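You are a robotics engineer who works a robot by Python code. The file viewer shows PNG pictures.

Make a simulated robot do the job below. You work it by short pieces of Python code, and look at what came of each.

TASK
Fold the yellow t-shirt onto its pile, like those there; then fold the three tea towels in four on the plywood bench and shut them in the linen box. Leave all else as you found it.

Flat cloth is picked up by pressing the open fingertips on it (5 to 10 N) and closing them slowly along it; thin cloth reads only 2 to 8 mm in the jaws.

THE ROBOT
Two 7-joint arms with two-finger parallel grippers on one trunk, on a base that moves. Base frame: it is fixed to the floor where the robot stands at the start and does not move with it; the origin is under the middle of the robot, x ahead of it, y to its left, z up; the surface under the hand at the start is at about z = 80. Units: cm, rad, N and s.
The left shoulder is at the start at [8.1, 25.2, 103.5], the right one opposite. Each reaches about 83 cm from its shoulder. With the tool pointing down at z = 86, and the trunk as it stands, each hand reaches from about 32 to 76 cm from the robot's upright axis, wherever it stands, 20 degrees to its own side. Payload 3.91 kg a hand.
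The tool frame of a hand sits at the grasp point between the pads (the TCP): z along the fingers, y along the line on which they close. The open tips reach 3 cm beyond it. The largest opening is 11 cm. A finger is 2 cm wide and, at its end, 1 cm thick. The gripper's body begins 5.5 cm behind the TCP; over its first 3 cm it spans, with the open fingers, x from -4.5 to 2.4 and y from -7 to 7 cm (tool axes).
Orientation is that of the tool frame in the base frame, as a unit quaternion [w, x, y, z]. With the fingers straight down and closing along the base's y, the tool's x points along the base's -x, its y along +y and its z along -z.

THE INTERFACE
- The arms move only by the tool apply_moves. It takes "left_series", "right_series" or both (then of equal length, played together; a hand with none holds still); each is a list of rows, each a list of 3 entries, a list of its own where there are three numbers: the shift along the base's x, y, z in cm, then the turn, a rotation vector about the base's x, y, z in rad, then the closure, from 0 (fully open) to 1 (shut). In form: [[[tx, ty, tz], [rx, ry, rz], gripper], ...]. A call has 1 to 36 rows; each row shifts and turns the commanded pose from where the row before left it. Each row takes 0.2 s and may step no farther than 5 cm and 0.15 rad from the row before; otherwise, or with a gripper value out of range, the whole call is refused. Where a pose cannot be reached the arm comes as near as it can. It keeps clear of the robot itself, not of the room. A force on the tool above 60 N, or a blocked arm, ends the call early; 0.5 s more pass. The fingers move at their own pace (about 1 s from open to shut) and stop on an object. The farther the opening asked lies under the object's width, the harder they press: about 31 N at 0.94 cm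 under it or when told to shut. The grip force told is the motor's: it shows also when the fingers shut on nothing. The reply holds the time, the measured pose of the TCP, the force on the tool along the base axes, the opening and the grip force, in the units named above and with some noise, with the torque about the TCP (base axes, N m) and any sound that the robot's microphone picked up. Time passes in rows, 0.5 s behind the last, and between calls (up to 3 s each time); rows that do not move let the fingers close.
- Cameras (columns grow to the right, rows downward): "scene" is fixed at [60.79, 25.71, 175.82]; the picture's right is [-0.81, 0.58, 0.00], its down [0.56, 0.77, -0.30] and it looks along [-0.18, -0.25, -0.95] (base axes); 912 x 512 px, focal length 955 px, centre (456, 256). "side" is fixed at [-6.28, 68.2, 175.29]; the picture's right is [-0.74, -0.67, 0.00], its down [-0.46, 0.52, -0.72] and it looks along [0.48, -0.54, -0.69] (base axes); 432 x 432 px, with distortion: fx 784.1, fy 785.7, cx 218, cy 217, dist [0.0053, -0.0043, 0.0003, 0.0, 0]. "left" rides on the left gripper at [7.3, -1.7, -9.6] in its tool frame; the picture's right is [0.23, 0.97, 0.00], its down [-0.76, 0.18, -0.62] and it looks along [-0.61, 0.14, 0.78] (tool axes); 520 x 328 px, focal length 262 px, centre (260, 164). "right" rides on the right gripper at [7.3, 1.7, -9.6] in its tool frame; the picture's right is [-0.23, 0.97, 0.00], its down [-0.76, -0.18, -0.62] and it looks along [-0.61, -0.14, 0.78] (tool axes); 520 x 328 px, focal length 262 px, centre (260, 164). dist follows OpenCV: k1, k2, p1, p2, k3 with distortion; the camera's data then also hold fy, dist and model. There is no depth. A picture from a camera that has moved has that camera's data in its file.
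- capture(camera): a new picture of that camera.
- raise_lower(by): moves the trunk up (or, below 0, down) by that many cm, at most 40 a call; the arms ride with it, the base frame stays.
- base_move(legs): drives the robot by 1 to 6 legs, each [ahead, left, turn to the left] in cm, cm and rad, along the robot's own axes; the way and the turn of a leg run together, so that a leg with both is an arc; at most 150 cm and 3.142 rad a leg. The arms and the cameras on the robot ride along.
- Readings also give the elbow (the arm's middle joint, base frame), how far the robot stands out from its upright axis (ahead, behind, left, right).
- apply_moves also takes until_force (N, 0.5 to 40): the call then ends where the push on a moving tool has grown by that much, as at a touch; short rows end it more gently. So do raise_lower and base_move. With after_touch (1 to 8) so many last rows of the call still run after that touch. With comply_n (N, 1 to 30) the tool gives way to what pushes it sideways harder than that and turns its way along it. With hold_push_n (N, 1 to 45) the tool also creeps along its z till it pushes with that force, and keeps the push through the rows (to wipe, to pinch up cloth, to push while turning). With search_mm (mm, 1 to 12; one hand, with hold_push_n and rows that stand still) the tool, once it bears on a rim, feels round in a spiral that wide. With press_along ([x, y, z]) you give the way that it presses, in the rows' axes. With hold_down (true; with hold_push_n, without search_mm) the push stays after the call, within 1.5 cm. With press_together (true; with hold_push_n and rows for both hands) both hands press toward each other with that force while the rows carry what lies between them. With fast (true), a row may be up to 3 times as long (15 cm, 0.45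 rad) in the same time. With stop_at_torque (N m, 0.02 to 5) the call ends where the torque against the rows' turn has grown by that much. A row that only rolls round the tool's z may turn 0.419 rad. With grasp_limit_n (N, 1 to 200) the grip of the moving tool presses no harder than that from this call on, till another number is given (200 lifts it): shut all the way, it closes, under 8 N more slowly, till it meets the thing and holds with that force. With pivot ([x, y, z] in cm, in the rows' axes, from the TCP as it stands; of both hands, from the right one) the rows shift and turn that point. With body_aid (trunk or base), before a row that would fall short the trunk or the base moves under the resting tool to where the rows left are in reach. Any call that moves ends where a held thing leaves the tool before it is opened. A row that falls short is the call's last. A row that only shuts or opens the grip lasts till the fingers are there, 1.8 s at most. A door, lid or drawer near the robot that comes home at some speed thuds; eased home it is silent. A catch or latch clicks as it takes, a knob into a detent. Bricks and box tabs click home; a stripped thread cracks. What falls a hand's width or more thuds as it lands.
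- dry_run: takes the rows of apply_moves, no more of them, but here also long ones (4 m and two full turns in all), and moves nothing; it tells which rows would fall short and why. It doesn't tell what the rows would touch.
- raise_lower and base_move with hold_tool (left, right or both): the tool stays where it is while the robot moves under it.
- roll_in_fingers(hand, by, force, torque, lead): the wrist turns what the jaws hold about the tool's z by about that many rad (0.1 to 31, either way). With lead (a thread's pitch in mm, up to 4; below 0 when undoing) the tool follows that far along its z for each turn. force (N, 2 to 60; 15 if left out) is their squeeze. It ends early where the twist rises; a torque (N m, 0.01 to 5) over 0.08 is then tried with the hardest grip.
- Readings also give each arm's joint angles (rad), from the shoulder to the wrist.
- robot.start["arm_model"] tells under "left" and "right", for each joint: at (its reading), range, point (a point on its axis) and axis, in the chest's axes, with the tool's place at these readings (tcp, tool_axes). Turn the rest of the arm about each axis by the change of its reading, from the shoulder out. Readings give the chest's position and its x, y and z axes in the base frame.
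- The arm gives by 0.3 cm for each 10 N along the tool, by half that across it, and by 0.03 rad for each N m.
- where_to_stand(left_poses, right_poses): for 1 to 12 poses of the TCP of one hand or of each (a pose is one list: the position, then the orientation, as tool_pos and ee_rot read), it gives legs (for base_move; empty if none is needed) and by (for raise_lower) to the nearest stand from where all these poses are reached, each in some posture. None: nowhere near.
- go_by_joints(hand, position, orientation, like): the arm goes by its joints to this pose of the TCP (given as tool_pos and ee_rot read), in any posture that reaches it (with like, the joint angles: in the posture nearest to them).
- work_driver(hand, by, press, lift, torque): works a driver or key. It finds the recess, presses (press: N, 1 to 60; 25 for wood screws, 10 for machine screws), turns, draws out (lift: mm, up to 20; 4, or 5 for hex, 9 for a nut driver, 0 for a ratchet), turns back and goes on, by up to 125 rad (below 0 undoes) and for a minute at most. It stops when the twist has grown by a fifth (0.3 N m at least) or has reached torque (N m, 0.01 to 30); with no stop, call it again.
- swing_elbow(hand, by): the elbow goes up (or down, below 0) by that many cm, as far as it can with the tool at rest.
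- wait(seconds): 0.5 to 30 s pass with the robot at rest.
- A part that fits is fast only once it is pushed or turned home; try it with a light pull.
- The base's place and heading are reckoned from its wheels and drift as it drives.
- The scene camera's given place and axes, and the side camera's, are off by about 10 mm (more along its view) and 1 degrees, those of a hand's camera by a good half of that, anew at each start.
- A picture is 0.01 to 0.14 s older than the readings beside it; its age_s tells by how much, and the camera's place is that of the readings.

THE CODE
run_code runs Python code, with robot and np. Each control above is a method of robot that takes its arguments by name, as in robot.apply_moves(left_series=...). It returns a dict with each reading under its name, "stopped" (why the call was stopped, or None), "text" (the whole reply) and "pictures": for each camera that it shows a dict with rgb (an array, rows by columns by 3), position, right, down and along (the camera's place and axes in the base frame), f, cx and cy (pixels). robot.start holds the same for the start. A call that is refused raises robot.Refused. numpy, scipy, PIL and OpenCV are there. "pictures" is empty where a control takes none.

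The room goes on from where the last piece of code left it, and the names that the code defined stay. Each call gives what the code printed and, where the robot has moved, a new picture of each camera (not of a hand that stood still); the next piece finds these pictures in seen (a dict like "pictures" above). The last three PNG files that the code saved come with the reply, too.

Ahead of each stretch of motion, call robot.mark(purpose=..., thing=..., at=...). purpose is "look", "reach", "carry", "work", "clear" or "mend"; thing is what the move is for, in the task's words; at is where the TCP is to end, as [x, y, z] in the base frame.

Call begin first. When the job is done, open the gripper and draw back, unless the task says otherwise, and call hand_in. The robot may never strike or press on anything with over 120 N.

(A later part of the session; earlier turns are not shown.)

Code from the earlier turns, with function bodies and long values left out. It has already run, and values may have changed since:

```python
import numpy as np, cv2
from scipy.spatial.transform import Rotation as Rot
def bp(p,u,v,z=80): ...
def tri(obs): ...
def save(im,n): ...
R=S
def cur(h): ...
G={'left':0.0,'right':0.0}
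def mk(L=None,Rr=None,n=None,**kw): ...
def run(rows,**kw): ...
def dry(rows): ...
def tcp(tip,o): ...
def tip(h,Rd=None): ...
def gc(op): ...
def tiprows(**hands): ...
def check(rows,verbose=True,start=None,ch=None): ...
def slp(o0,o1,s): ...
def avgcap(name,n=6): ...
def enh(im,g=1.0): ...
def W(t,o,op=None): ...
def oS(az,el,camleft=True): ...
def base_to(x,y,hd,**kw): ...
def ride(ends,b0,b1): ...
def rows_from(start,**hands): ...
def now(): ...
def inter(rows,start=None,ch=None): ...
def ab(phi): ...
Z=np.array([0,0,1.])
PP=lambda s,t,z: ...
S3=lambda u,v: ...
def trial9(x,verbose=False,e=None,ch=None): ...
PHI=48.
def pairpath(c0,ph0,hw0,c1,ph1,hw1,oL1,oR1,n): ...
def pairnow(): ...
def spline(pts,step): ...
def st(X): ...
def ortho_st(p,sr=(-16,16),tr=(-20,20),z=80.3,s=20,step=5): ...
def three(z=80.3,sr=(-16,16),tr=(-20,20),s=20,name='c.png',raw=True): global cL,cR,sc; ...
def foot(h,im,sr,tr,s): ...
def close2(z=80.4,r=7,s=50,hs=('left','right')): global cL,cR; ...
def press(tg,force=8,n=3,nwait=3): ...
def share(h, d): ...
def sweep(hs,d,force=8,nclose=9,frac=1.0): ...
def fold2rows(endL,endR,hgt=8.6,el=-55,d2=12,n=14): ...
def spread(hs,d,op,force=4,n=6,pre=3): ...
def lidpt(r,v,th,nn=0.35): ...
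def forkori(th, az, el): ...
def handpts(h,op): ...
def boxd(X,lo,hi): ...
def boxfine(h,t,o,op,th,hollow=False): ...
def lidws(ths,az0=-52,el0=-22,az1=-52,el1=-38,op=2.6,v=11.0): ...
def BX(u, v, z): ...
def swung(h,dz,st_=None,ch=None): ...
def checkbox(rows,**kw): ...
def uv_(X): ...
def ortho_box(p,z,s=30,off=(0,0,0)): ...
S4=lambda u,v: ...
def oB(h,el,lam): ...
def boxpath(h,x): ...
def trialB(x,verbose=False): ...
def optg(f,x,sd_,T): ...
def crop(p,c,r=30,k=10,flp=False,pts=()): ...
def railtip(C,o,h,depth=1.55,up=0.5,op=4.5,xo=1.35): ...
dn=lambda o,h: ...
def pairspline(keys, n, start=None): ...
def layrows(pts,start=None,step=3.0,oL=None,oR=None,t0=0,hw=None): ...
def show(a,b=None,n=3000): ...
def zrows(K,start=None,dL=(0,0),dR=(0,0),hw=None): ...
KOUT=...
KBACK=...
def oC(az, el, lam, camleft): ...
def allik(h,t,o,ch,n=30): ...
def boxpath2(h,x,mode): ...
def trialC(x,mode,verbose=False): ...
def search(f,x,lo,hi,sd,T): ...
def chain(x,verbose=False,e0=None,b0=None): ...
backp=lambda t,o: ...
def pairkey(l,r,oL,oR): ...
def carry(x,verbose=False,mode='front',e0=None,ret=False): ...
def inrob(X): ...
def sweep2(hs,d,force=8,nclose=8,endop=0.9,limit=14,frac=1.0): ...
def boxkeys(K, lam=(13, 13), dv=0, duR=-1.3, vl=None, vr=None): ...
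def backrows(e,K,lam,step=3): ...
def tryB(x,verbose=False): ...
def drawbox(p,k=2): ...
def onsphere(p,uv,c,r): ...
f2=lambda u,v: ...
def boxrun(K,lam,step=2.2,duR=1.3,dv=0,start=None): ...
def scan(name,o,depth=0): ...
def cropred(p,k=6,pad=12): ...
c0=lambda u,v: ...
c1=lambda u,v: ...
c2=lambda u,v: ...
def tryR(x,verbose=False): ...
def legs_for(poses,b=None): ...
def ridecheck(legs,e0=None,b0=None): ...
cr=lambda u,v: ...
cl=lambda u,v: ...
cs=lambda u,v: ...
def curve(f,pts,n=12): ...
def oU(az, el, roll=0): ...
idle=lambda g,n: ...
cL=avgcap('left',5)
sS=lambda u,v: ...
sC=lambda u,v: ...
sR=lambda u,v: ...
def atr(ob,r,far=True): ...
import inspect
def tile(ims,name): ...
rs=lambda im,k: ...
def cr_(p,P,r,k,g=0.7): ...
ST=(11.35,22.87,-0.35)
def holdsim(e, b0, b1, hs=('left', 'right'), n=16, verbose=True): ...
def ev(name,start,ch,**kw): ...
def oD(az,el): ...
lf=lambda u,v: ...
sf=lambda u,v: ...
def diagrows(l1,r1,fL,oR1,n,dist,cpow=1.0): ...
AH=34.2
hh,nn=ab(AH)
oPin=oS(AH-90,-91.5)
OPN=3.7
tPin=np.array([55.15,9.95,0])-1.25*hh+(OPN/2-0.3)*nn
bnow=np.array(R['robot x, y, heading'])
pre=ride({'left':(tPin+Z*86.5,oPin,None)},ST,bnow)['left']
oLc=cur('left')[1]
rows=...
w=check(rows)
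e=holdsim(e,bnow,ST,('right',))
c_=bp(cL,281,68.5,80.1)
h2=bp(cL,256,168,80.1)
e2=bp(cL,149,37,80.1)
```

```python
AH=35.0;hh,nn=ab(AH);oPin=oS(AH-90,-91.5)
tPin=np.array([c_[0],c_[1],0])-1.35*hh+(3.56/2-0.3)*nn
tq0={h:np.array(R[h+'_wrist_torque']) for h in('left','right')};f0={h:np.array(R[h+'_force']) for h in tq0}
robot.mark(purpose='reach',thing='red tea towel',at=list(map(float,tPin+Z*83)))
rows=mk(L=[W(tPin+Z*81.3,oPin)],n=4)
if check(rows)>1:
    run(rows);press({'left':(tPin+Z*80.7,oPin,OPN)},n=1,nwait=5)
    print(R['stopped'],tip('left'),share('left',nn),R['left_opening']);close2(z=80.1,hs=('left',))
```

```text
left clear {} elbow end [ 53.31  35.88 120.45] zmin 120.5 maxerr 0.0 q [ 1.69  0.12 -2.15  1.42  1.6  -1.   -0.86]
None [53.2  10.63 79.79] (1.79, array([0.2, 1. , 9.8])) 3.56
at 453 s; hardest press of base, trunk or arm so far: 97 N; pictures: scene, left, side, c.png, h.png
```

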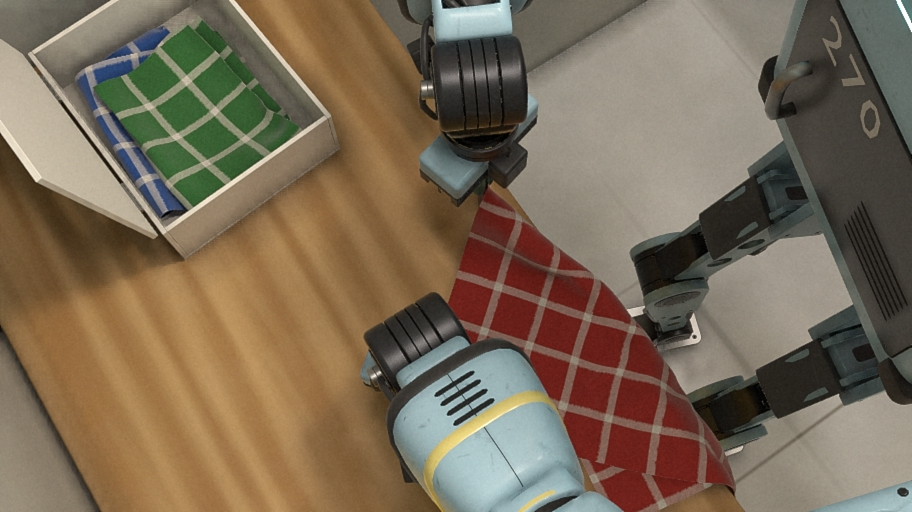

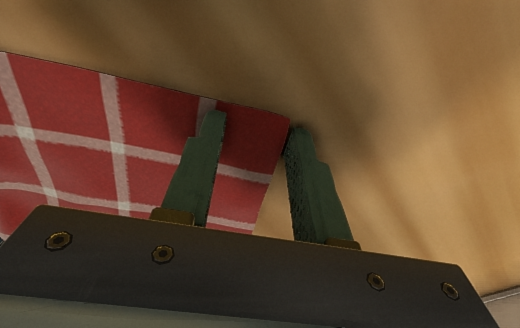

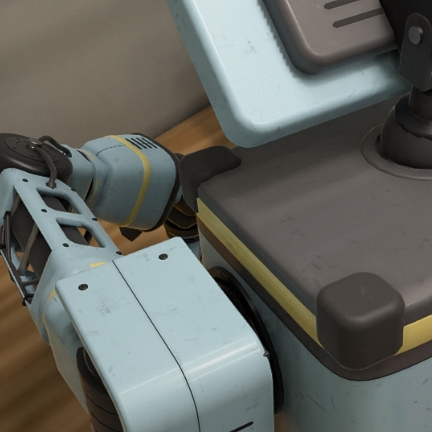

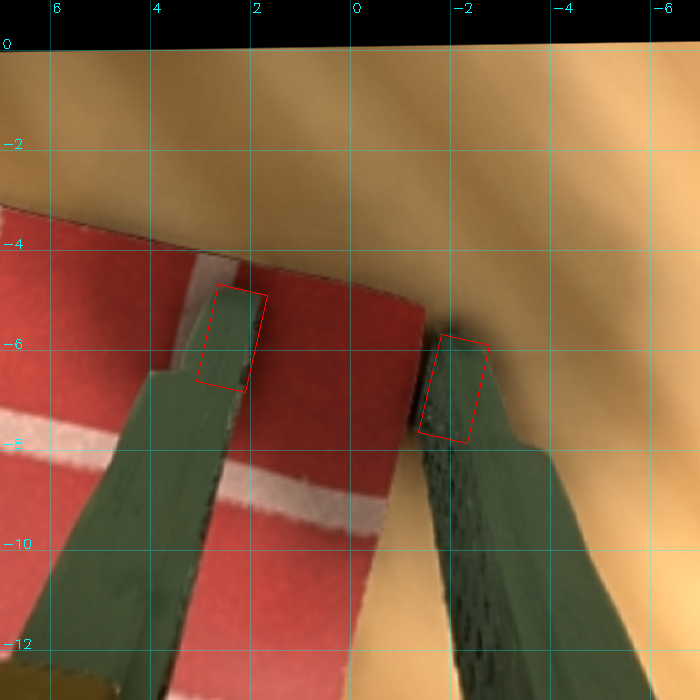

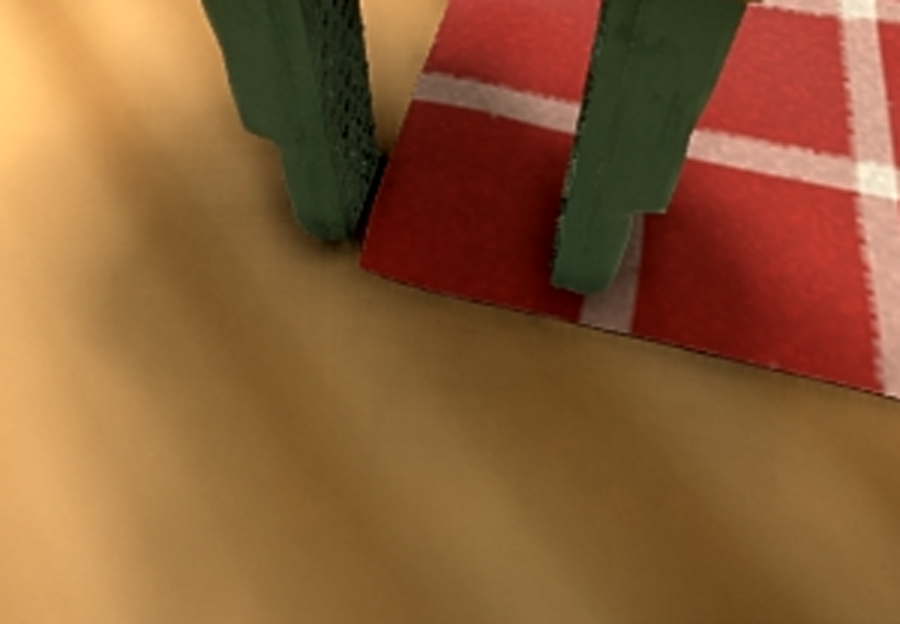

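```python
t0=tip('left');o1=oS(AH-90,-93.3);op=R['left_opening'];nc=8
ws=[(t0,o1,G['left'])]*2+[(t0+nn*(op-0.6)/2*(i+1)/nc,o1,G['left']+(gc(0.6)-G['left'])*(i+1)/nc) for i in range(nc)]+[(t0+nn*(op-0.6)/2,o1,1.0)]*2
robot.mark(purpose='reach',thing='red tea towel',at=list(map(float,tcp(ws[-1][0],o1))))
run(tiprows(left=ws),hold_push_n=8,press_along=[0,0,-1])
print(R['stopped'],tip('left'),R['left_opening'],R['left_grasp_force'],R['left_force']);close2(z=80.1,hs=('left',))
```

```text
None [52.36 11.79 79.85] 0.28 17.0 [0.1, -0.3, 9.4]
at 456 s; hardest press of base, trunk or arm so far: 97 N; pictures: scene, left, side, c.png, h.png
```

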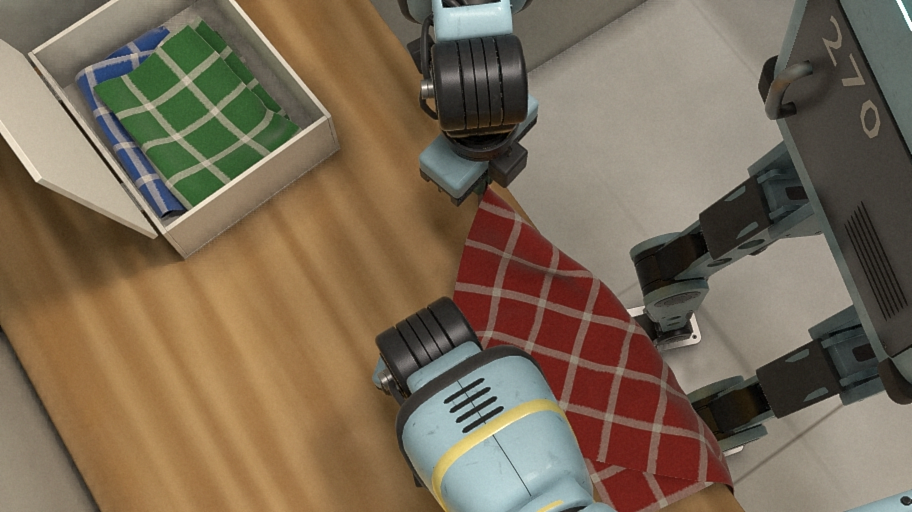

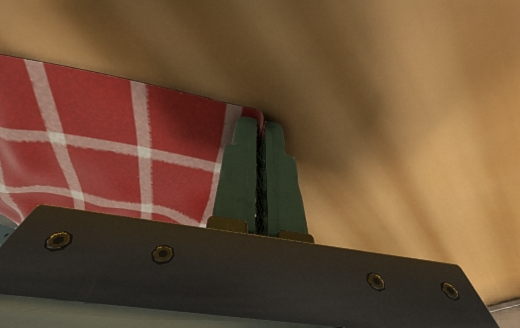

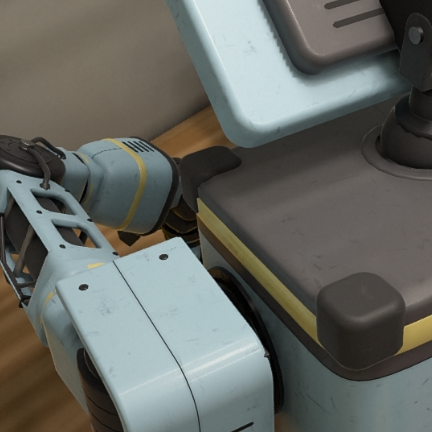

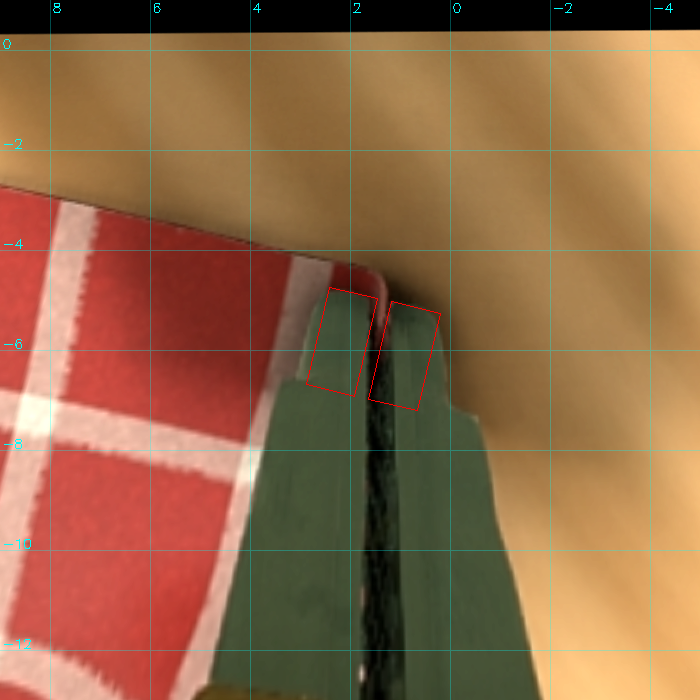

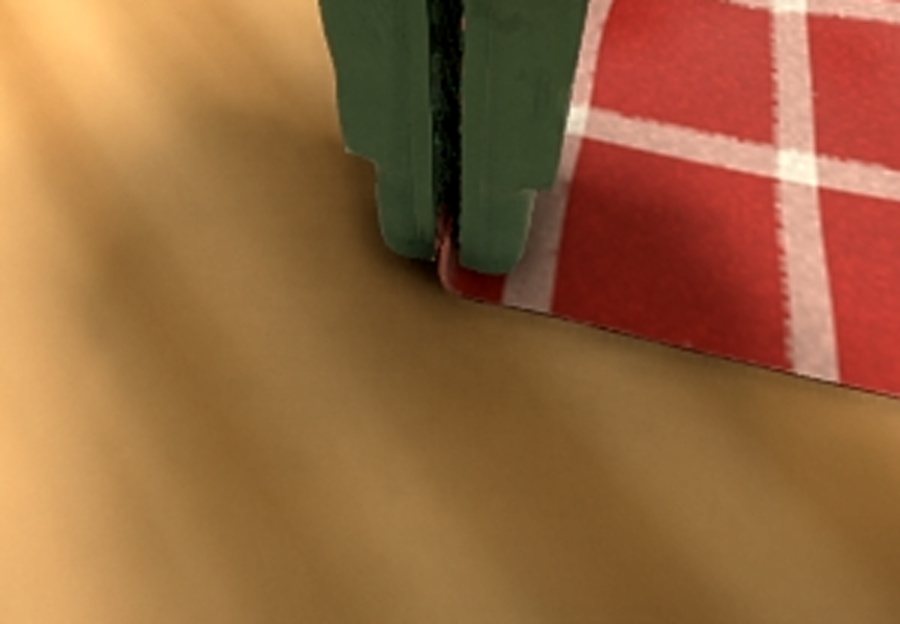

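```python
HWr=12.3
def zrows2(K,phase,start=None,dL=(0,0),dR=(0,0),yR=-9,dep=(1.6,-1.1),d0=((0,0),(0,0))):
    n=len(K);wg=np.minimum(1,np.arange(1,n+1)/max(1,n*0.6));ps=np.radians(np.interp(np.arange(1,n+1)/n,[0,1],[-72,-78] if phase=='out' else [-78,-12]))
    ws=dict(left=[],right=[])
    for k,w_,p_ in zip(K,wg,ps):
        l=np.array(d0[0])*(1-w_)+np.array(dL)*w_;r=np.array(d0[1])*(1-w_)+np.array(dR)*w_
        ws['left'].append((PP(k[0]+l[0]+dep[0]*np.cos(p_),HWr+l[1],k[1]+dep[0]*np.sin(p_)),oS(PHI+k[2],k[3])))
        ws['right'].append((PP(k[0]+r[0]+dep[1]*np.cos(p_),-HWr+r[1],k[1]+dep[1]*np.sin(p_)),oS(PHI+k[4]+yR,k[5],False)))
    return rows_from(start,**ws) if start else tiprows(**ws)
tLh=PP(-11.8+0.5,HWr,120.2-1.5);tRh=PP(-11.8-.35,-HWr,120.2+1.05)
Lw=[W([52.6,12.3,85],oS(-53,-92)),W([53,14,95],oS(-40,-85)),W([51.5,17,108],oS(-8,-68)),W([46,17.5,116],oS(20,-59)),W(tLh,oS(44,-54))]
Rw=[W([38.6,-3.5,90],oS(12,-90,False)),W([42.5,-5,98],oS(13,-80,False)),W([50,-6,110.5],oS(16,-63,False)),W([55.5,-4.3,118.5],oS(21,-53,False)),W(tRh,oS(24,-48,False))]
rows=mk(L=Lw,Rr=Rw,n=24);check(rows);inter(rows);e=dict(check.ends)
def gaps(rows,start=None):
    start=start or now();o={}
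    for h in start:
        p,r=start[h][:2];o[h]=[]
        for t,w,g in rows[h+'_series']: p=p+np.array(t);r=Rot.from_rotvec(w)*r;o[h].append(p+3*r.as_matrix()[:,2])
    return np.round(np.linalg.norm(np.array(o['left'])-np.array(o['right']),axis=1),1)
print(gaps(rows))
r2=zrows2(KOUT,'out',e);check(r2,start=e);inter(r2,e);e=dict(check.ends)
r3=zrows2(KBACK,'back',e);check(r3,start=e);inter(r3,e);dry(rows)
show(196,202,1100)
```

```text
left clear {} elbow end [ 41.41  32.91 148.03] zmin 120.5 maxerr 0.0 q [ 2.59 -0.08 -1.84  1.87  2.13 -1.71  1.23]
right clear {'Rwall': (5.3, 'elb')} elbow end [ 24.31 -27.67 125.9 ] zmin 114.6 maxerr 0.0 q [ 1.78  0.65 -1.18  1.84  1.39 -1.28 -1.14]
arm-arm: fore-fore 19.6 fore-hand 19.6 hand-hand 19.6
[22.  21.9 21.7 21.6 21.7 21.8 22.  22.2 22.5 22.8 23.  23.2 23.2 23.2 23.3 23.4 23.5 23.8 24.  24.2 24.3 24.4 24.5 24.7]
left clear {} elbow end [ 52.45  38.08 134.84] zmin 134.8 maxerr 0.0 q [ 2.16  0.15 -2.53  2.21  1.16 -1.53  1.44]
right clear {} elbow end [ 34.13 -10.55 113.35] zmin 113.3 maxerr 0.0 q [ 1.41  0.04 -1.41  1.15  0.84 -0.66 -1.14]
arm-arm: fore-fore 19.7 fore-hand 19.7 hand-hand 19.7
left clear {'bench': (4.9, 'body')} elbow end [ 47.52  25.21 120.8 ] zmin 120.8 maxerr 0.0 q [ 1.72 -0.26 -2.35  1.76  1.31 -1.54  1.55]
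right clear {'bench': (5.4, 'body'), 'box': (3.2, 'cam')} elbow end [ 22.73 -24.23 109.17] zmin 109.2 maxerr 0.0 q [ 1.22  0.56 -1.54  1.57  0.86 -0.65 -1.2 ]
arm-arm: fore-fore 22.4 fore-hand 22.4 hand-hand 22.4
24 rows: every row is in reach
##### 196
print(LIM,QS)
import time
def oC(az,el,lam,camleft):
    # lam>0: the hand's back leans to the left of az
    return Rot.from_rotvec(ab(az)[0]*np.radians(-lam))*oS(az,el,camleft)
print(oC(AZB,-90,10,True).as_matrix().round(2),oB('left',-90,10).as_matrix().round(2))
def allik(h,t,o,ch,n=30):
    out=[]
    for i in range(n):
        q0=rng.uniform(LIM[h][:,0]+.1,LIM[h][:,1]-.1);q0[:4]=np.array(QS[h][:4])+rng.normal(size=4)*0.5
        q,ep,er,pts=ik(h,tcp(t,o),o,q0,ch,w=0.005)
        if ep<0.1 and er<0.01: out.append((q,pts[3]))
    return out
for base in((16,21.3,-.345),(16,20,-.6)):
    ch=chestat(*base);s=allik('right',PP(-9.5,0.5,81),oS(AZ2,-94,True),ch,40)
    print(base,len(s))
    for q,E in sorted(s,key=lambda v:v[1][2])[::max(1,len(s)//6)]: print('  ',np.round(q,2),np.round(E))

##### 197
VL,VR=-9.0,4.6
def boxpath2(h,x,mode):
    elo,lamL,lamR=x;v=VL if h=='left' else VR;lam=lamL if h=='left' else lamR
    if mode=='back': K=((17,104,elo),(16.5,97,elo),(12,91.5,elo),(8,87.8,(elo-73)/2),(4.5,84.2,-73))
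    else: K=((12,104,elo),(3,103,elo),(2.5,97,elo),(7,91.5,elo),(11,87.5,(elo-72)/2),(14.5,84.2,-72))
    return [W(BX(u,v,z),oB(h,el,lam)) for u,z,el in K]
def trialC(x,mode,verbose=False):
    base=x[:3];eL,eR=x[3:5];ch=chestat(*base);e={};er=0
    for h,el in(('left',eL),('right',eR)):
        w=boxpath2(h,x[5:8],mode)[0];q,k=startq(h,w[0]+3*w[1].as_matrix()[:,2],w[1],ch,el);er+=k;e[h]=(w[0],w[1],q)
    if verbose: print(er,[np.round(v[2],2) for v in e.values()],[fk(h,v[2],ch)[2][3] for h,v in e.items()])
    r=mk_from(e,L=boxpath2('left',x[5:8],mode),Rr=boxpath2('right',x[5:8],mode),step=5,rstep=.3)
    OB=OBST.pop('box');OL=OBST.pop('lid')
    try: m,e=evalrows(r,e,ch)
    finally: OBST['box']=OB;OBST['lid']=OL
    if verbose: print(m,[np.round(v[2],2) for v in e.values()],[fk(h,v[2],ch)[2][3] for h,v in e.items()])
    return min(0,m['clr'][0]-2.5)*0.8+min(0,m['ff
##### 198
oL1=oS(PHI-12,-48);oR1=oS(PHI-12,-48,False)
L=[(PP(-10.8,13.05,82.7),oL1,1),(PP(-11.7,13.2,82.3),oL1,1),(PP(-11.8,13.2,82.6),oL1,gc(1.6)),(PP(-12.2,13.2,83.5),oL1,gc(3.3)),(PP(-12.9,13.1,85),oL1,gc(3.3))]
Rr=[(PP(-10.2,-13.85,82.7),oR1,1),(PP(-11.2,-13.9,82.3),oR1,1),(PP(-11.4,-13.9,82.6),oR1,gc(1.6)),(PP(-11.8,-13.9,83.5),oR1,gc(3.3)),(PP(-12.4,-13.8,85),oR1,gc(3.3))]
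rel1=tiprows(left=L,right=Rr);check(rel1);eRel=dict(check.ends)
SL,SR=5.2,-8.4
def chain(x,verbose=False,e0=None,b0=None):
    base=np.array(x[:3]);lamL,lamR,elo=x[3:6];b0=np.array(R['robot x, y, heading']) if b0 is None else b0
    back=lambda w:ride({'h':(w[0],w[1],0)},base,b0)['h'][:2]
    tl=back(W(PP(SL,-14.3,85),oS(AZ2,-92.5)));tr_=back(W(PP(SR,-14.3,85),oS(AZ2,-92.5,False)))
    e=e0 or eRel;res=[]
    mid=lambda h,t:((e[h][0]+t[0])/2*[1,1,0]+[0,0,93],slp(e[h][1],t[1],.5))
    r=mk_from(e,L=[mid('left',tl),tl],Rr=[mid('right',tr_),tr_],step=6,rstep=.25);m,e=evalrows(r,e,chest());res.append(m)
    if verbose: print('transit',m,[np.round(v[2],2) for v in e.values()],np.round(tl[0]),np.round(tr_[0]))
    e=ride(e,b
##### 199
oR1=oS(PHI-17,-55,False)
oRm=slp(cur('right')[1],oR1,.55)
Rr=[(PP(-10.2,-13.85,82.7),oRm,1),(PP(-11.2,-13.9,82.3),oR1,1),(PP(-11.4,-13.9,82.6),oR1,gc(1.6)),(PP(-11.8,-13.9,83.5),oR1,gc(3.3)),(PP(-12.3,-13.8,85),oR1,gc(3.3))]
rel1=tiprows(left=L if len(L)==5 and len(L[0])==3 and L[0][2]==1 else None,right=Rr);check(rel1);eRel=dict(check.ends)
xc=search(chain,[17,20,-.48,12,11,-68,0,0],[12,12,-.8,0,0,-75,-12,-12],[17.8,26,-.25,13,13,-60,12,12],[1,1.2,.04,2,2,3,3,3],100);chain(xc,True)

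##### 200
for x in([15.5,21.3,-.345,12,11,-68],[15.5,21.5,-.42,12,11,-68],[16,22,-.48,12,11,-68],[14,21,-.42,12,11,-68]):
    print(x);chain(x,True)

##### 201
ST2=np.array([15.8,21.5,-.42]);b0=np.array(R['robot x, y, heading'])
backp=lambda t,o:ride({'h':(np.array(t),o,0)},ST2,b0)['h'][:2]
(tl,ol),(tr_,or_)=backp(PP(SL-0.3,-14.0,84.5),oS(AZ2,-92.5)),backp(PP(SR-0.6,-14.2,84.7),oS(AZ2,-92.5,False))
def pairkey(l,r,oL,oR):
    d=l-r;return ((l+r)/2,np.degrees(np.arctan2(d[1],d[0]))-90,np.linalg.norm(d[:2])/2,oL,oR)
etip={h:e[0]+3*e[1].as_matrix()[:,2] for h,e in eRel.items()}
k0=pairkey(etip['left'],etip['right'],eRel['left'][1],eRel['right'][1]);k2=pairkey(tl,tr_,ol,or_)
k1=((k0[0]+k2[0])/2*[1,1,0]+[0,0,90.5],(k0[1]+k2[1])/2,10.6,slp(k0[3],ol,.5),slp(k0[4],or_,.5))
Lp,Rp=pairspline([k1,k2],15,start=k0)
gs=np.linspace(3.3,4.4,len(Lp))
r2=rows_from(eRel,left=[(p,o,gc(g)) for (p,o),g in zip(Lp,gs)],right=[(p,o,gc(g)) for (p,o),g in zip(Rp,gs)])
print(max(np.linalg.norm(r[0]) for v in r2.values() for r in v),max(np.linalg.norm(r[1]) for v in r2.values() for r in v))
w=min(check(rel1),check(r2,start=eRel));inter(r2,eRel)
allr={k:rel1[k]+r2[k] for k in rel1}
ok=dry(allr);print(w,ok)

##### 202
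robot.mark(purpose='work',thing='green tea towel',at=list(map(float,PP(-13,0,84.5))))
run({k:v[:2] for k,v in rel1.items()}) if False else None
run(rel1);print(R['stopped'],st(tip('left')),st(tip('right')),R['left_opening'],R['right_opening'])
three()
at 456 s; hardest press of base, trunk or arm so far: 97 N; pictures: scene, side
```

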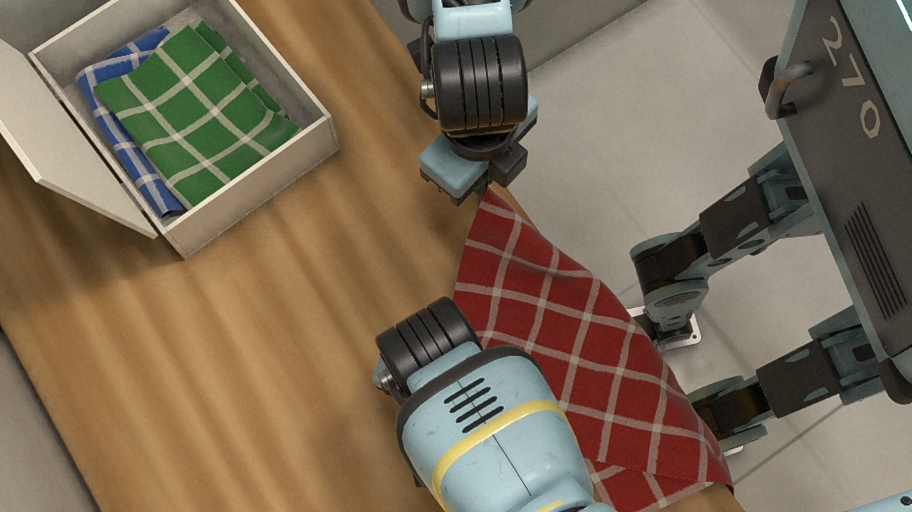

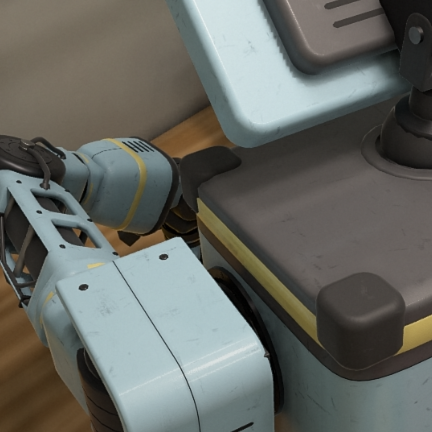

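```python
robot.mark(purpose='carry',thing='red tea towel',at=list(map(float,Lw[-1][0])))
run(rows);print(R['stopped'],st(tip('left')),st(tip('right')),R['left_opening'],R['right_opening'],R['left_force'],R['right_force'],R['left_joint angles'],R['right_joint angles'])
```

```text
None [-11.28  12.34 118.29] [-12.09 -12.37 121.24] 0.28 0.19 [0.8, 0.4, 0.0] [-0.1, 0.2, -0.7] [2.559, -0.07, -1.815, 1.874, 2.11, -1.73, 1.258] [1.784, 0.642, -1.178, 1.84, 1.388, -1.288, -1.141]
at 462 s; hardest press of base, trunk or arm so far: 97 N; pictures: scene, right, left, side
```

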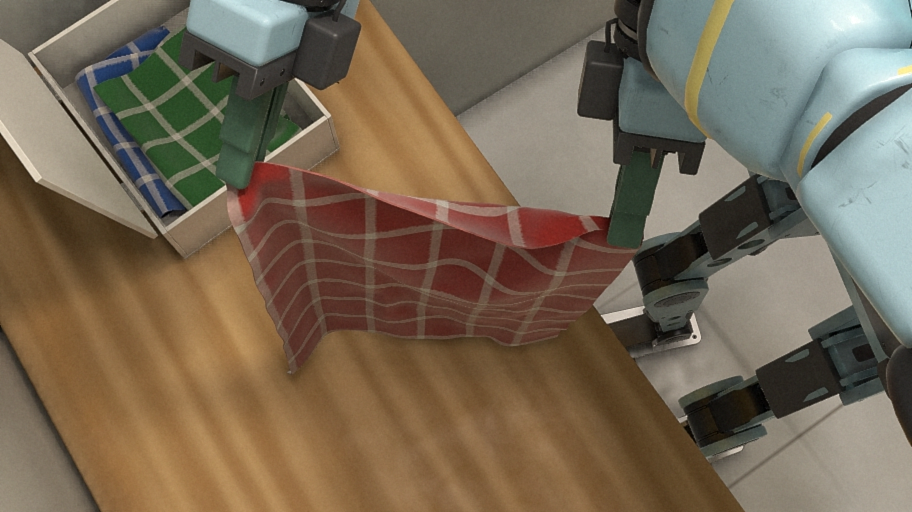

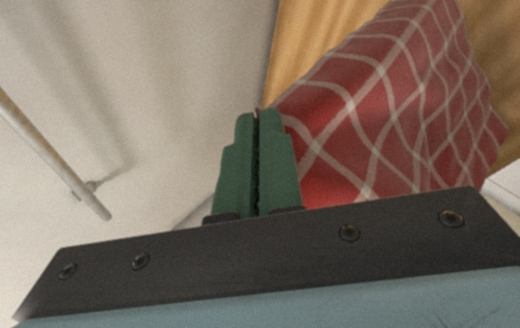

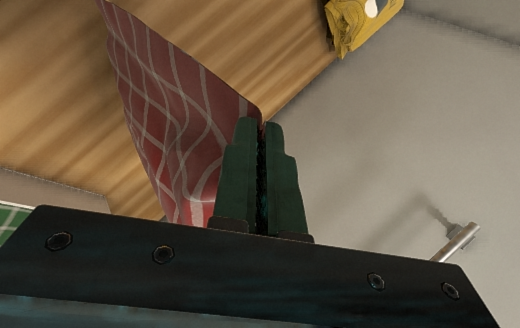

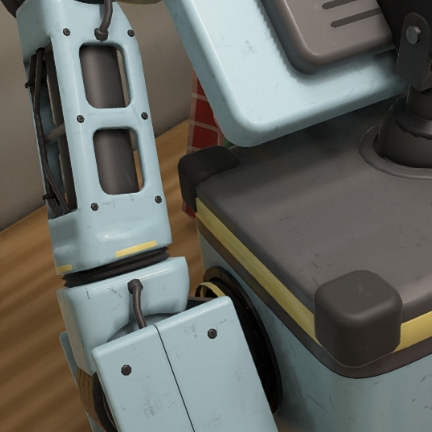

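```python
PIC={n:avgcap(n,8) for n in ['scene','left','right']}
im=PIC['scene']['rgb'];save(enh(rs(im[130:400,200:670],4),.75),'a.png')
tile([enh(crop(PIC['left'],(190,120),120,4)[0],.7),enh(crop(PIC['right'],(390,110),120,4)[0],.8)],'b.png')
for z in(83,85):
    print(z,[np.round(st(bp(PIC['scene'],u,v,z))[:2],1) for u,v in[(291,375),(325,332),(370,332),(420,339),(467,337),(513,346),(556,337)]])
```

```text
83 [array([ -6.3, -14. ]), array([-10.9, -11.3]), array([-11.4,  -6.8]), array([-11.2,  -1.7]), array([-11.9,   2.9]), array([-11.5,   7.6]), array([-12.9,  11.7])]
85 [array([ -5.9, -13.5]), array([-10.5, -10.9]), array([-11. ,  -6.5]), array([-10.8,  -1.6]), array([-11.5,   3. ]), array([-11. ,   7.5]), array([-12.4,  11.6])]
at 464 s; hardest press of base, trunk or arm so far: 97 N; pictures: a.png, b.png
```

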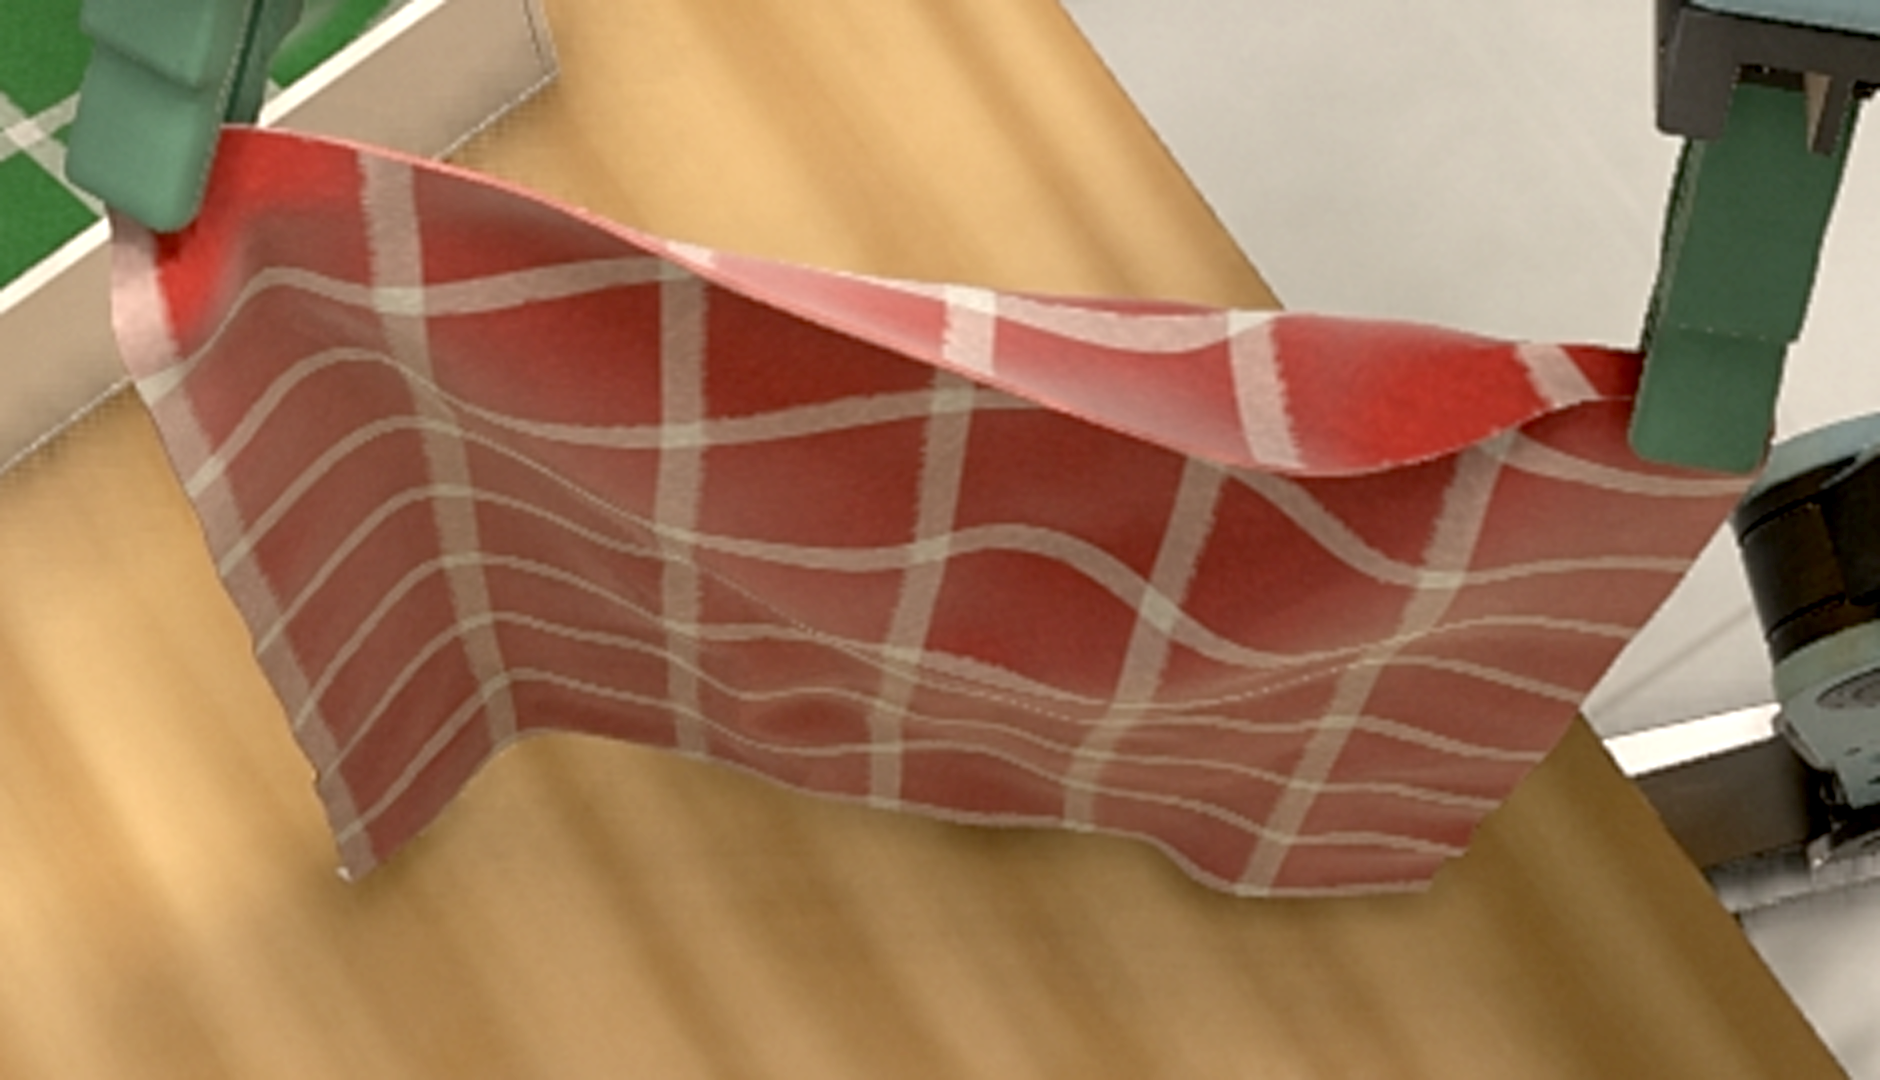

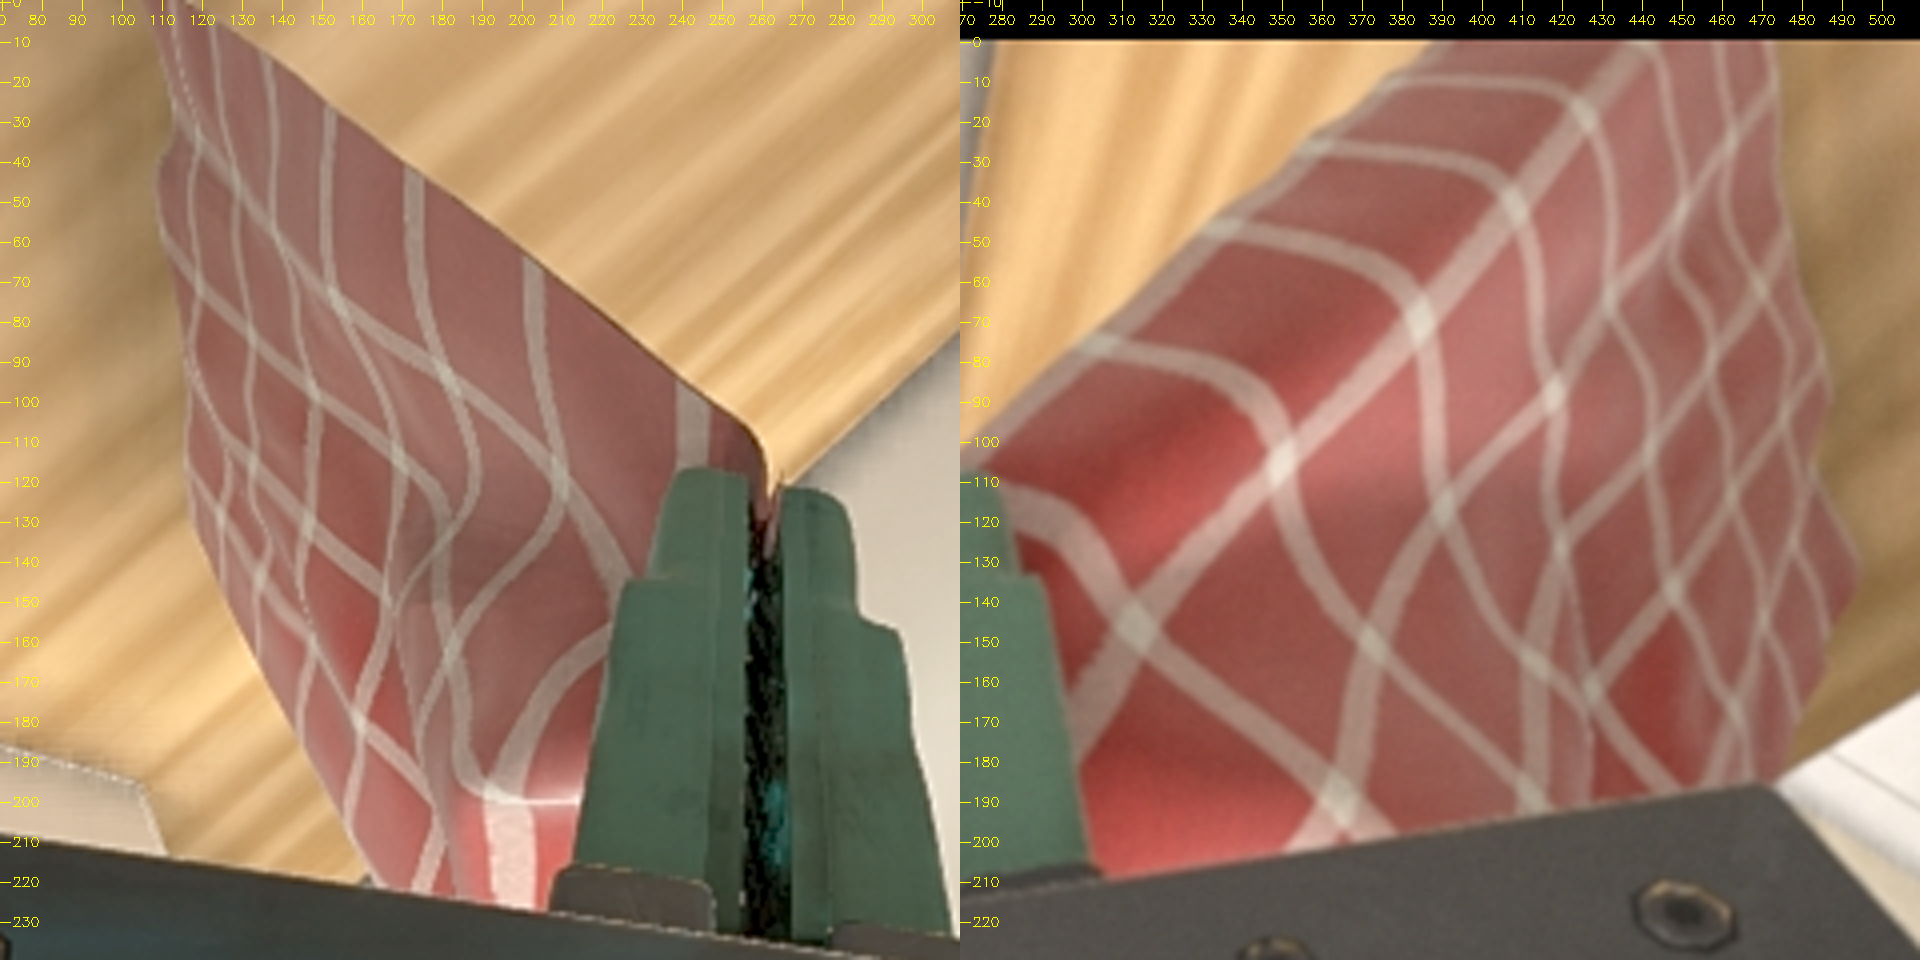

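```python
sc=PIC['scene'];P_=[bp(sc,u,v,80.2) for u,v in[(414.3,401),(455,417),(501,434.5),(547,452)]];print([round(np.linalg.norm(P_[i+1]-P_[i]),2) for i in range(3)])
P_=[bp(sc,u,v,80.2) for u,v in[(486,331),(532,348),(577,364),(624,381)]];print([round(np.linalg.norm(P_[i+1]-P_[i]),2) for i in range(3)])
sa=lambda u,v:(sc,200+(u-1.5)/4,130+(v-1.5)/4)
X,er=tri([sa(1428,888),(PIC['right'],494.5,131)]);print('D',st(X),er)
for nm,a,b in(('r11',sa(400,302),(PIC['right'],313,145)),('r12',sa(420,385),(PIC['right'],350,106)),('r13',sa(437,425),(PIC['right'],385,69)),('r14',sa(452,490),(PIC['right'],409,42)),('r15',sa(465,560),(PIC['right'],426,17)),
  ('l1',sa(1745,487),(PIC['left'],243.5,98)),('l2',sa(1685,565),(PIC['left'],203,64)),('l3',sa(1632,632),(PIC['left'],173,42)),('l4',sa(1585,698),(PIC['left'],152,26)),('l5',sa(1540,757),(PIC['left'],137,14))):
    X,er=tri([a,b]);print(nm,np.round(st(X),1),er)
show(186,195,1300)
```

```text
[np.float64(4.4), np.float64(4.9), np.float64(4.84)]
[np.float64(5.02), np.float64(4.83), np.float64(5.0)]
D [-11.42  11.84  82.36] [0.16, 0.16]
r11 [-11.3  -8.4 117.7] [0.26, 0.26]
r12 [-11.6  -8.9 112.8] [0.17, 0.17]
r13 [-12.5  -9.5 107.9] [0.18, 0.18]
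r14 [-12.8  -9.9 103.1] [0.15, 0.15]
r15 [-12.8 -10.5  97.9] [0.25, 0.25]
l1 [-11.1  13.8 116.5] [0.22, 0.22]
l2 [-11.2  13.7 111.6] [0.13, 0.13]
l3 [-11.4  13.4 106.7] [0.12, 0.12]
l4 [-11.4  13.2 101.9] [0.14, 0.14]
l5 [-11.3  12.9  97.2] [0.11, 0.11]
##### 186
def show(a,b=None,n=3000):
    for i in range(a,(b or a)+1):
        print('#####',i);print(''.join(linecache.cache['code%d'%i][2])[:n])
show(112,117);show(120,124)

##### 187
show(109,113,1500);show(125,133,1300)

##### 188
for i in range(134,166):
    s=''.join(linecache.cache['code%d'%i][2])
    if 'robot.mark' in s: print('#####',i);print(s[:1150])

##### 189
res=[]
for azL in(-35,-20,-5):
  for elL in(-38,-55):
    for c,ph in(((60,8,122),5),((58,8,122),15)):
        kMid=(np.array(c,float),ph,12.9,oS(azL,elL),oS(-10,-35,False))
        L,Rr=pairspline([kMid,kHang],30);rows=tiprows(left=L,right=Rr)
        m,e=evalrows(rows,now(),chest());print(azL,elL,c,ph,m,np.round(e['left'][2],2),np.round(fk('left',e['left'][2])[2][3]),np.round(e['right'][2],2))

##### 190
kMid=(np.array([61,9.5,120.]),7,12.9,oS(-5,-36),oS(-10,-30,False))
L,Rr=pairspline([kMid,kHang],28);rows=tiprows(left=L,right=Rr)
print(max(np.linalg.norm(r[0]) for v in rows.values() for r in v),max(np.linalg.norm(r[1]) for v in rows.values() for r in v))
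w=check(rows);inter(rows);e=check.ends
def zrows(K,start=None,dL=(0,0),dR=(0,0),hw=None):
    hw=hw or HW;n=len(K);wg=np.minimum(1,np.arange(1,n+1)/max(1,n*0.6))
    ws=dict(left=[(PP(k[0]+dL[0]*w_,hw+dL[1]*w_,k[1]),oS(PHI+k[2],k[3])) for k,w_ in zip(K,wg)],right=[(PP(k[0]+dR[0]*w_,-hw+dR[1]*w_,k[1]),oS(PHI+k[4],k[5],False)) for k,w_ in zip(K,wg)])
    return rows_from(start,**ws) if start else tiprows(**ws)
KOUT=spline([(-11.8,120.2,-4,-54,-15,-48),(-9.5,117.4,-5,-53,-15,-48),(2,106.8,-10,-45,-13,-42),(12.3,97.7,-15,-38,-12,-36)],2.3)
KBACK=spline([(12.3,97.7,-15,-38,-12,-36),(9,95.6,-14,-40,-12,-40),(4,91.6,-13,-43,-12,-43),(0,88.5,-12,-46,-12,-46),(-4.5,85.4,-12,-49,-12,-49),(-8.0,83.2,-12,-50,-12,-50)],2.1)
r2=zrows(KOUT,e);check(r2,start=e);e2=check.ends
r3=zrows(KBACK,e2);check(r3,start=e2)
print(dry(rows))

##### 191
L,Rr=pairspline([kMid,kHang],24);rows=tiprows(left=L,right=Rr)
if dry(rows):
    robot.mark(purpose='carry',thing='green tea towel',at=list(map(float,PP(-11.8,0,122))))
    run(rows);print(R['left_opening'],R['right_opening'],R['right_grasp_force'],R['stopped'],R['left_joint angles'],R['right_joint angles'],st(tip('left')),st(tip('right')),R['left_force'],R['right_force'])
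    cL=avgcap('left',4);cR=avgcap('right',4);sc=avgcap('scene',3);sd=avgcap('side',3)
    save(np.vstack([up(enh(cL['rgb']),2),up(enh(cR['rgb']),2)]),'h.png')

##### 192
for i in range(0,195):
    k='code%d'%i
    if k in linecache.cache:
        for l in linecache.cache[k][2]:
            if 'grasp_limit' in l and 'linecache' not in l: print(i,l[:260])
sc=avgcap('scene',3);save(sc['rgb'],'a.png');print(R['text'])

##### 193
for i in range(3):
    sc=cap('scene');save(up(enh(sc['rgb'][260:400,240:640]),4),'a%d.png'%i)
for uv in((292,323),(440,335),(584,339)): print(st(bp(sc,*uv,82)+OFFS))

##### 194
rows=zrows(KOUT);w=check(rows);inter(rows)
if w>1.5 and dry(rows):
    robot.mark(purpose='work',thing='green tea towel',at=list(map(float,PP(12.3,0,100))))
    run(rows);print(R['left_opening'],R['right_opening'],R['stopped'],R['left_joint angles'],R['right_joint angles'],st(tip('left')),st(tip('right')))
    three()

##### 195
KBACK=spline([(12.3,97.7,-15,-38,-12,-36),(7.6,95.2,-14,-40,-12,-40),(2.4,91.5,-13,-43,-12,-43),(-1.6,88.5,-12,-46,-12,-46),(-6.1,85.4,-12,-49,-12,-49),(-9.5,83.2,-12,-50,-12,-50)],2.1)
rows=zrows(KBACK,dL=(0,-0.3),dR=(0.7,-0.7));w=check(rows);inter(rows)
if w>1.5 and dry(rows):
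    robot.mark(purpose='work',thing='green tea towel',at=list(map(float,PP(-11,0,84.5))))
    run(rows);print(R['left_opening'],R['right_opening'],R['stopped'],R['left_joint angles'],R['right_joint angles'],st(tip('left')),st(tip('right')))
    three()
at 464 s; hardest press of base, trunk or arm so far: 97 N; pictures: none, as the robot has not moved
```

```python
HWr=12.7
KOUTr=spline([(-11.8,120.2,-4,-54,-15,-48),(-9.6,117.9,-5,-53,-15,-49),(-3,113.8,-7,-50,-14,-47),(5,106.8,-10,-45,-12,-42),(14.8,97.7,-15,-38,-9,-36)],2.3)
rows=zrows2(KOUTr,'out',dep=(1.7,0.0),d0=((0,-.4),(-.3,.35)));w=check(rows);inter(rows);print(gaps(rows),np.round(rows['right_series'][0][0],2))
if w>1.5 and dry(rows):
    robot.mark(purpose='work',thing='red tea towel',at=list(map(float,PP(13,0,99.5))))
    run(rows);print(R['left_opening'],R['right_opening'],R['stopped'],R['left_joint angles'],R['right_joint angles'],st(tip('left')),st(tip('right')),R['left_force'],R['right_force'])
    three()
```

```text
left clear {} elbow end [ 53.61  41.63 133.96] zmin 134.0 maxerr 0.0 q [ 2.14  0.26 -2.54  2.24  1.08 -1.57  1.39]
right clear {} elbow end [ 35.27  -7.32 113.56] zmin 113.6 maxerr 0.0 q [ 1.42 -0.06 -1.41  0.95  1.01 -0.58 -1.35]
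arm-arm: fore-fore 19.9 fore-hand 19.9 hand-hand 19.9
[24.8 24.9 24.9 25.  25.1 25.2 25.3 25.3 25.4 25.5 25.5 25.5 25.5 25.5 25.5 25.5] [ 0.68  0.72 -2.13]
16 rows: every row is in reach
0.28 0.19 None [2.058, 0.361, -2.44, 2.234, 1.019, -1.684, 1.325] [1.419, -0.066, -1.41, 0.942, 1.023, -0.578, -1.37] [15.09 12.7  96.05] [ 14.75 -12.68  97.7 ] [0.2, 0.0, 0.1] [-0.5, 0.1, -0.7]
at 468 s; hardest press of base, trunk or arm so far: 97 N; pictures: scene, right, left, side, c.png, h.png
```

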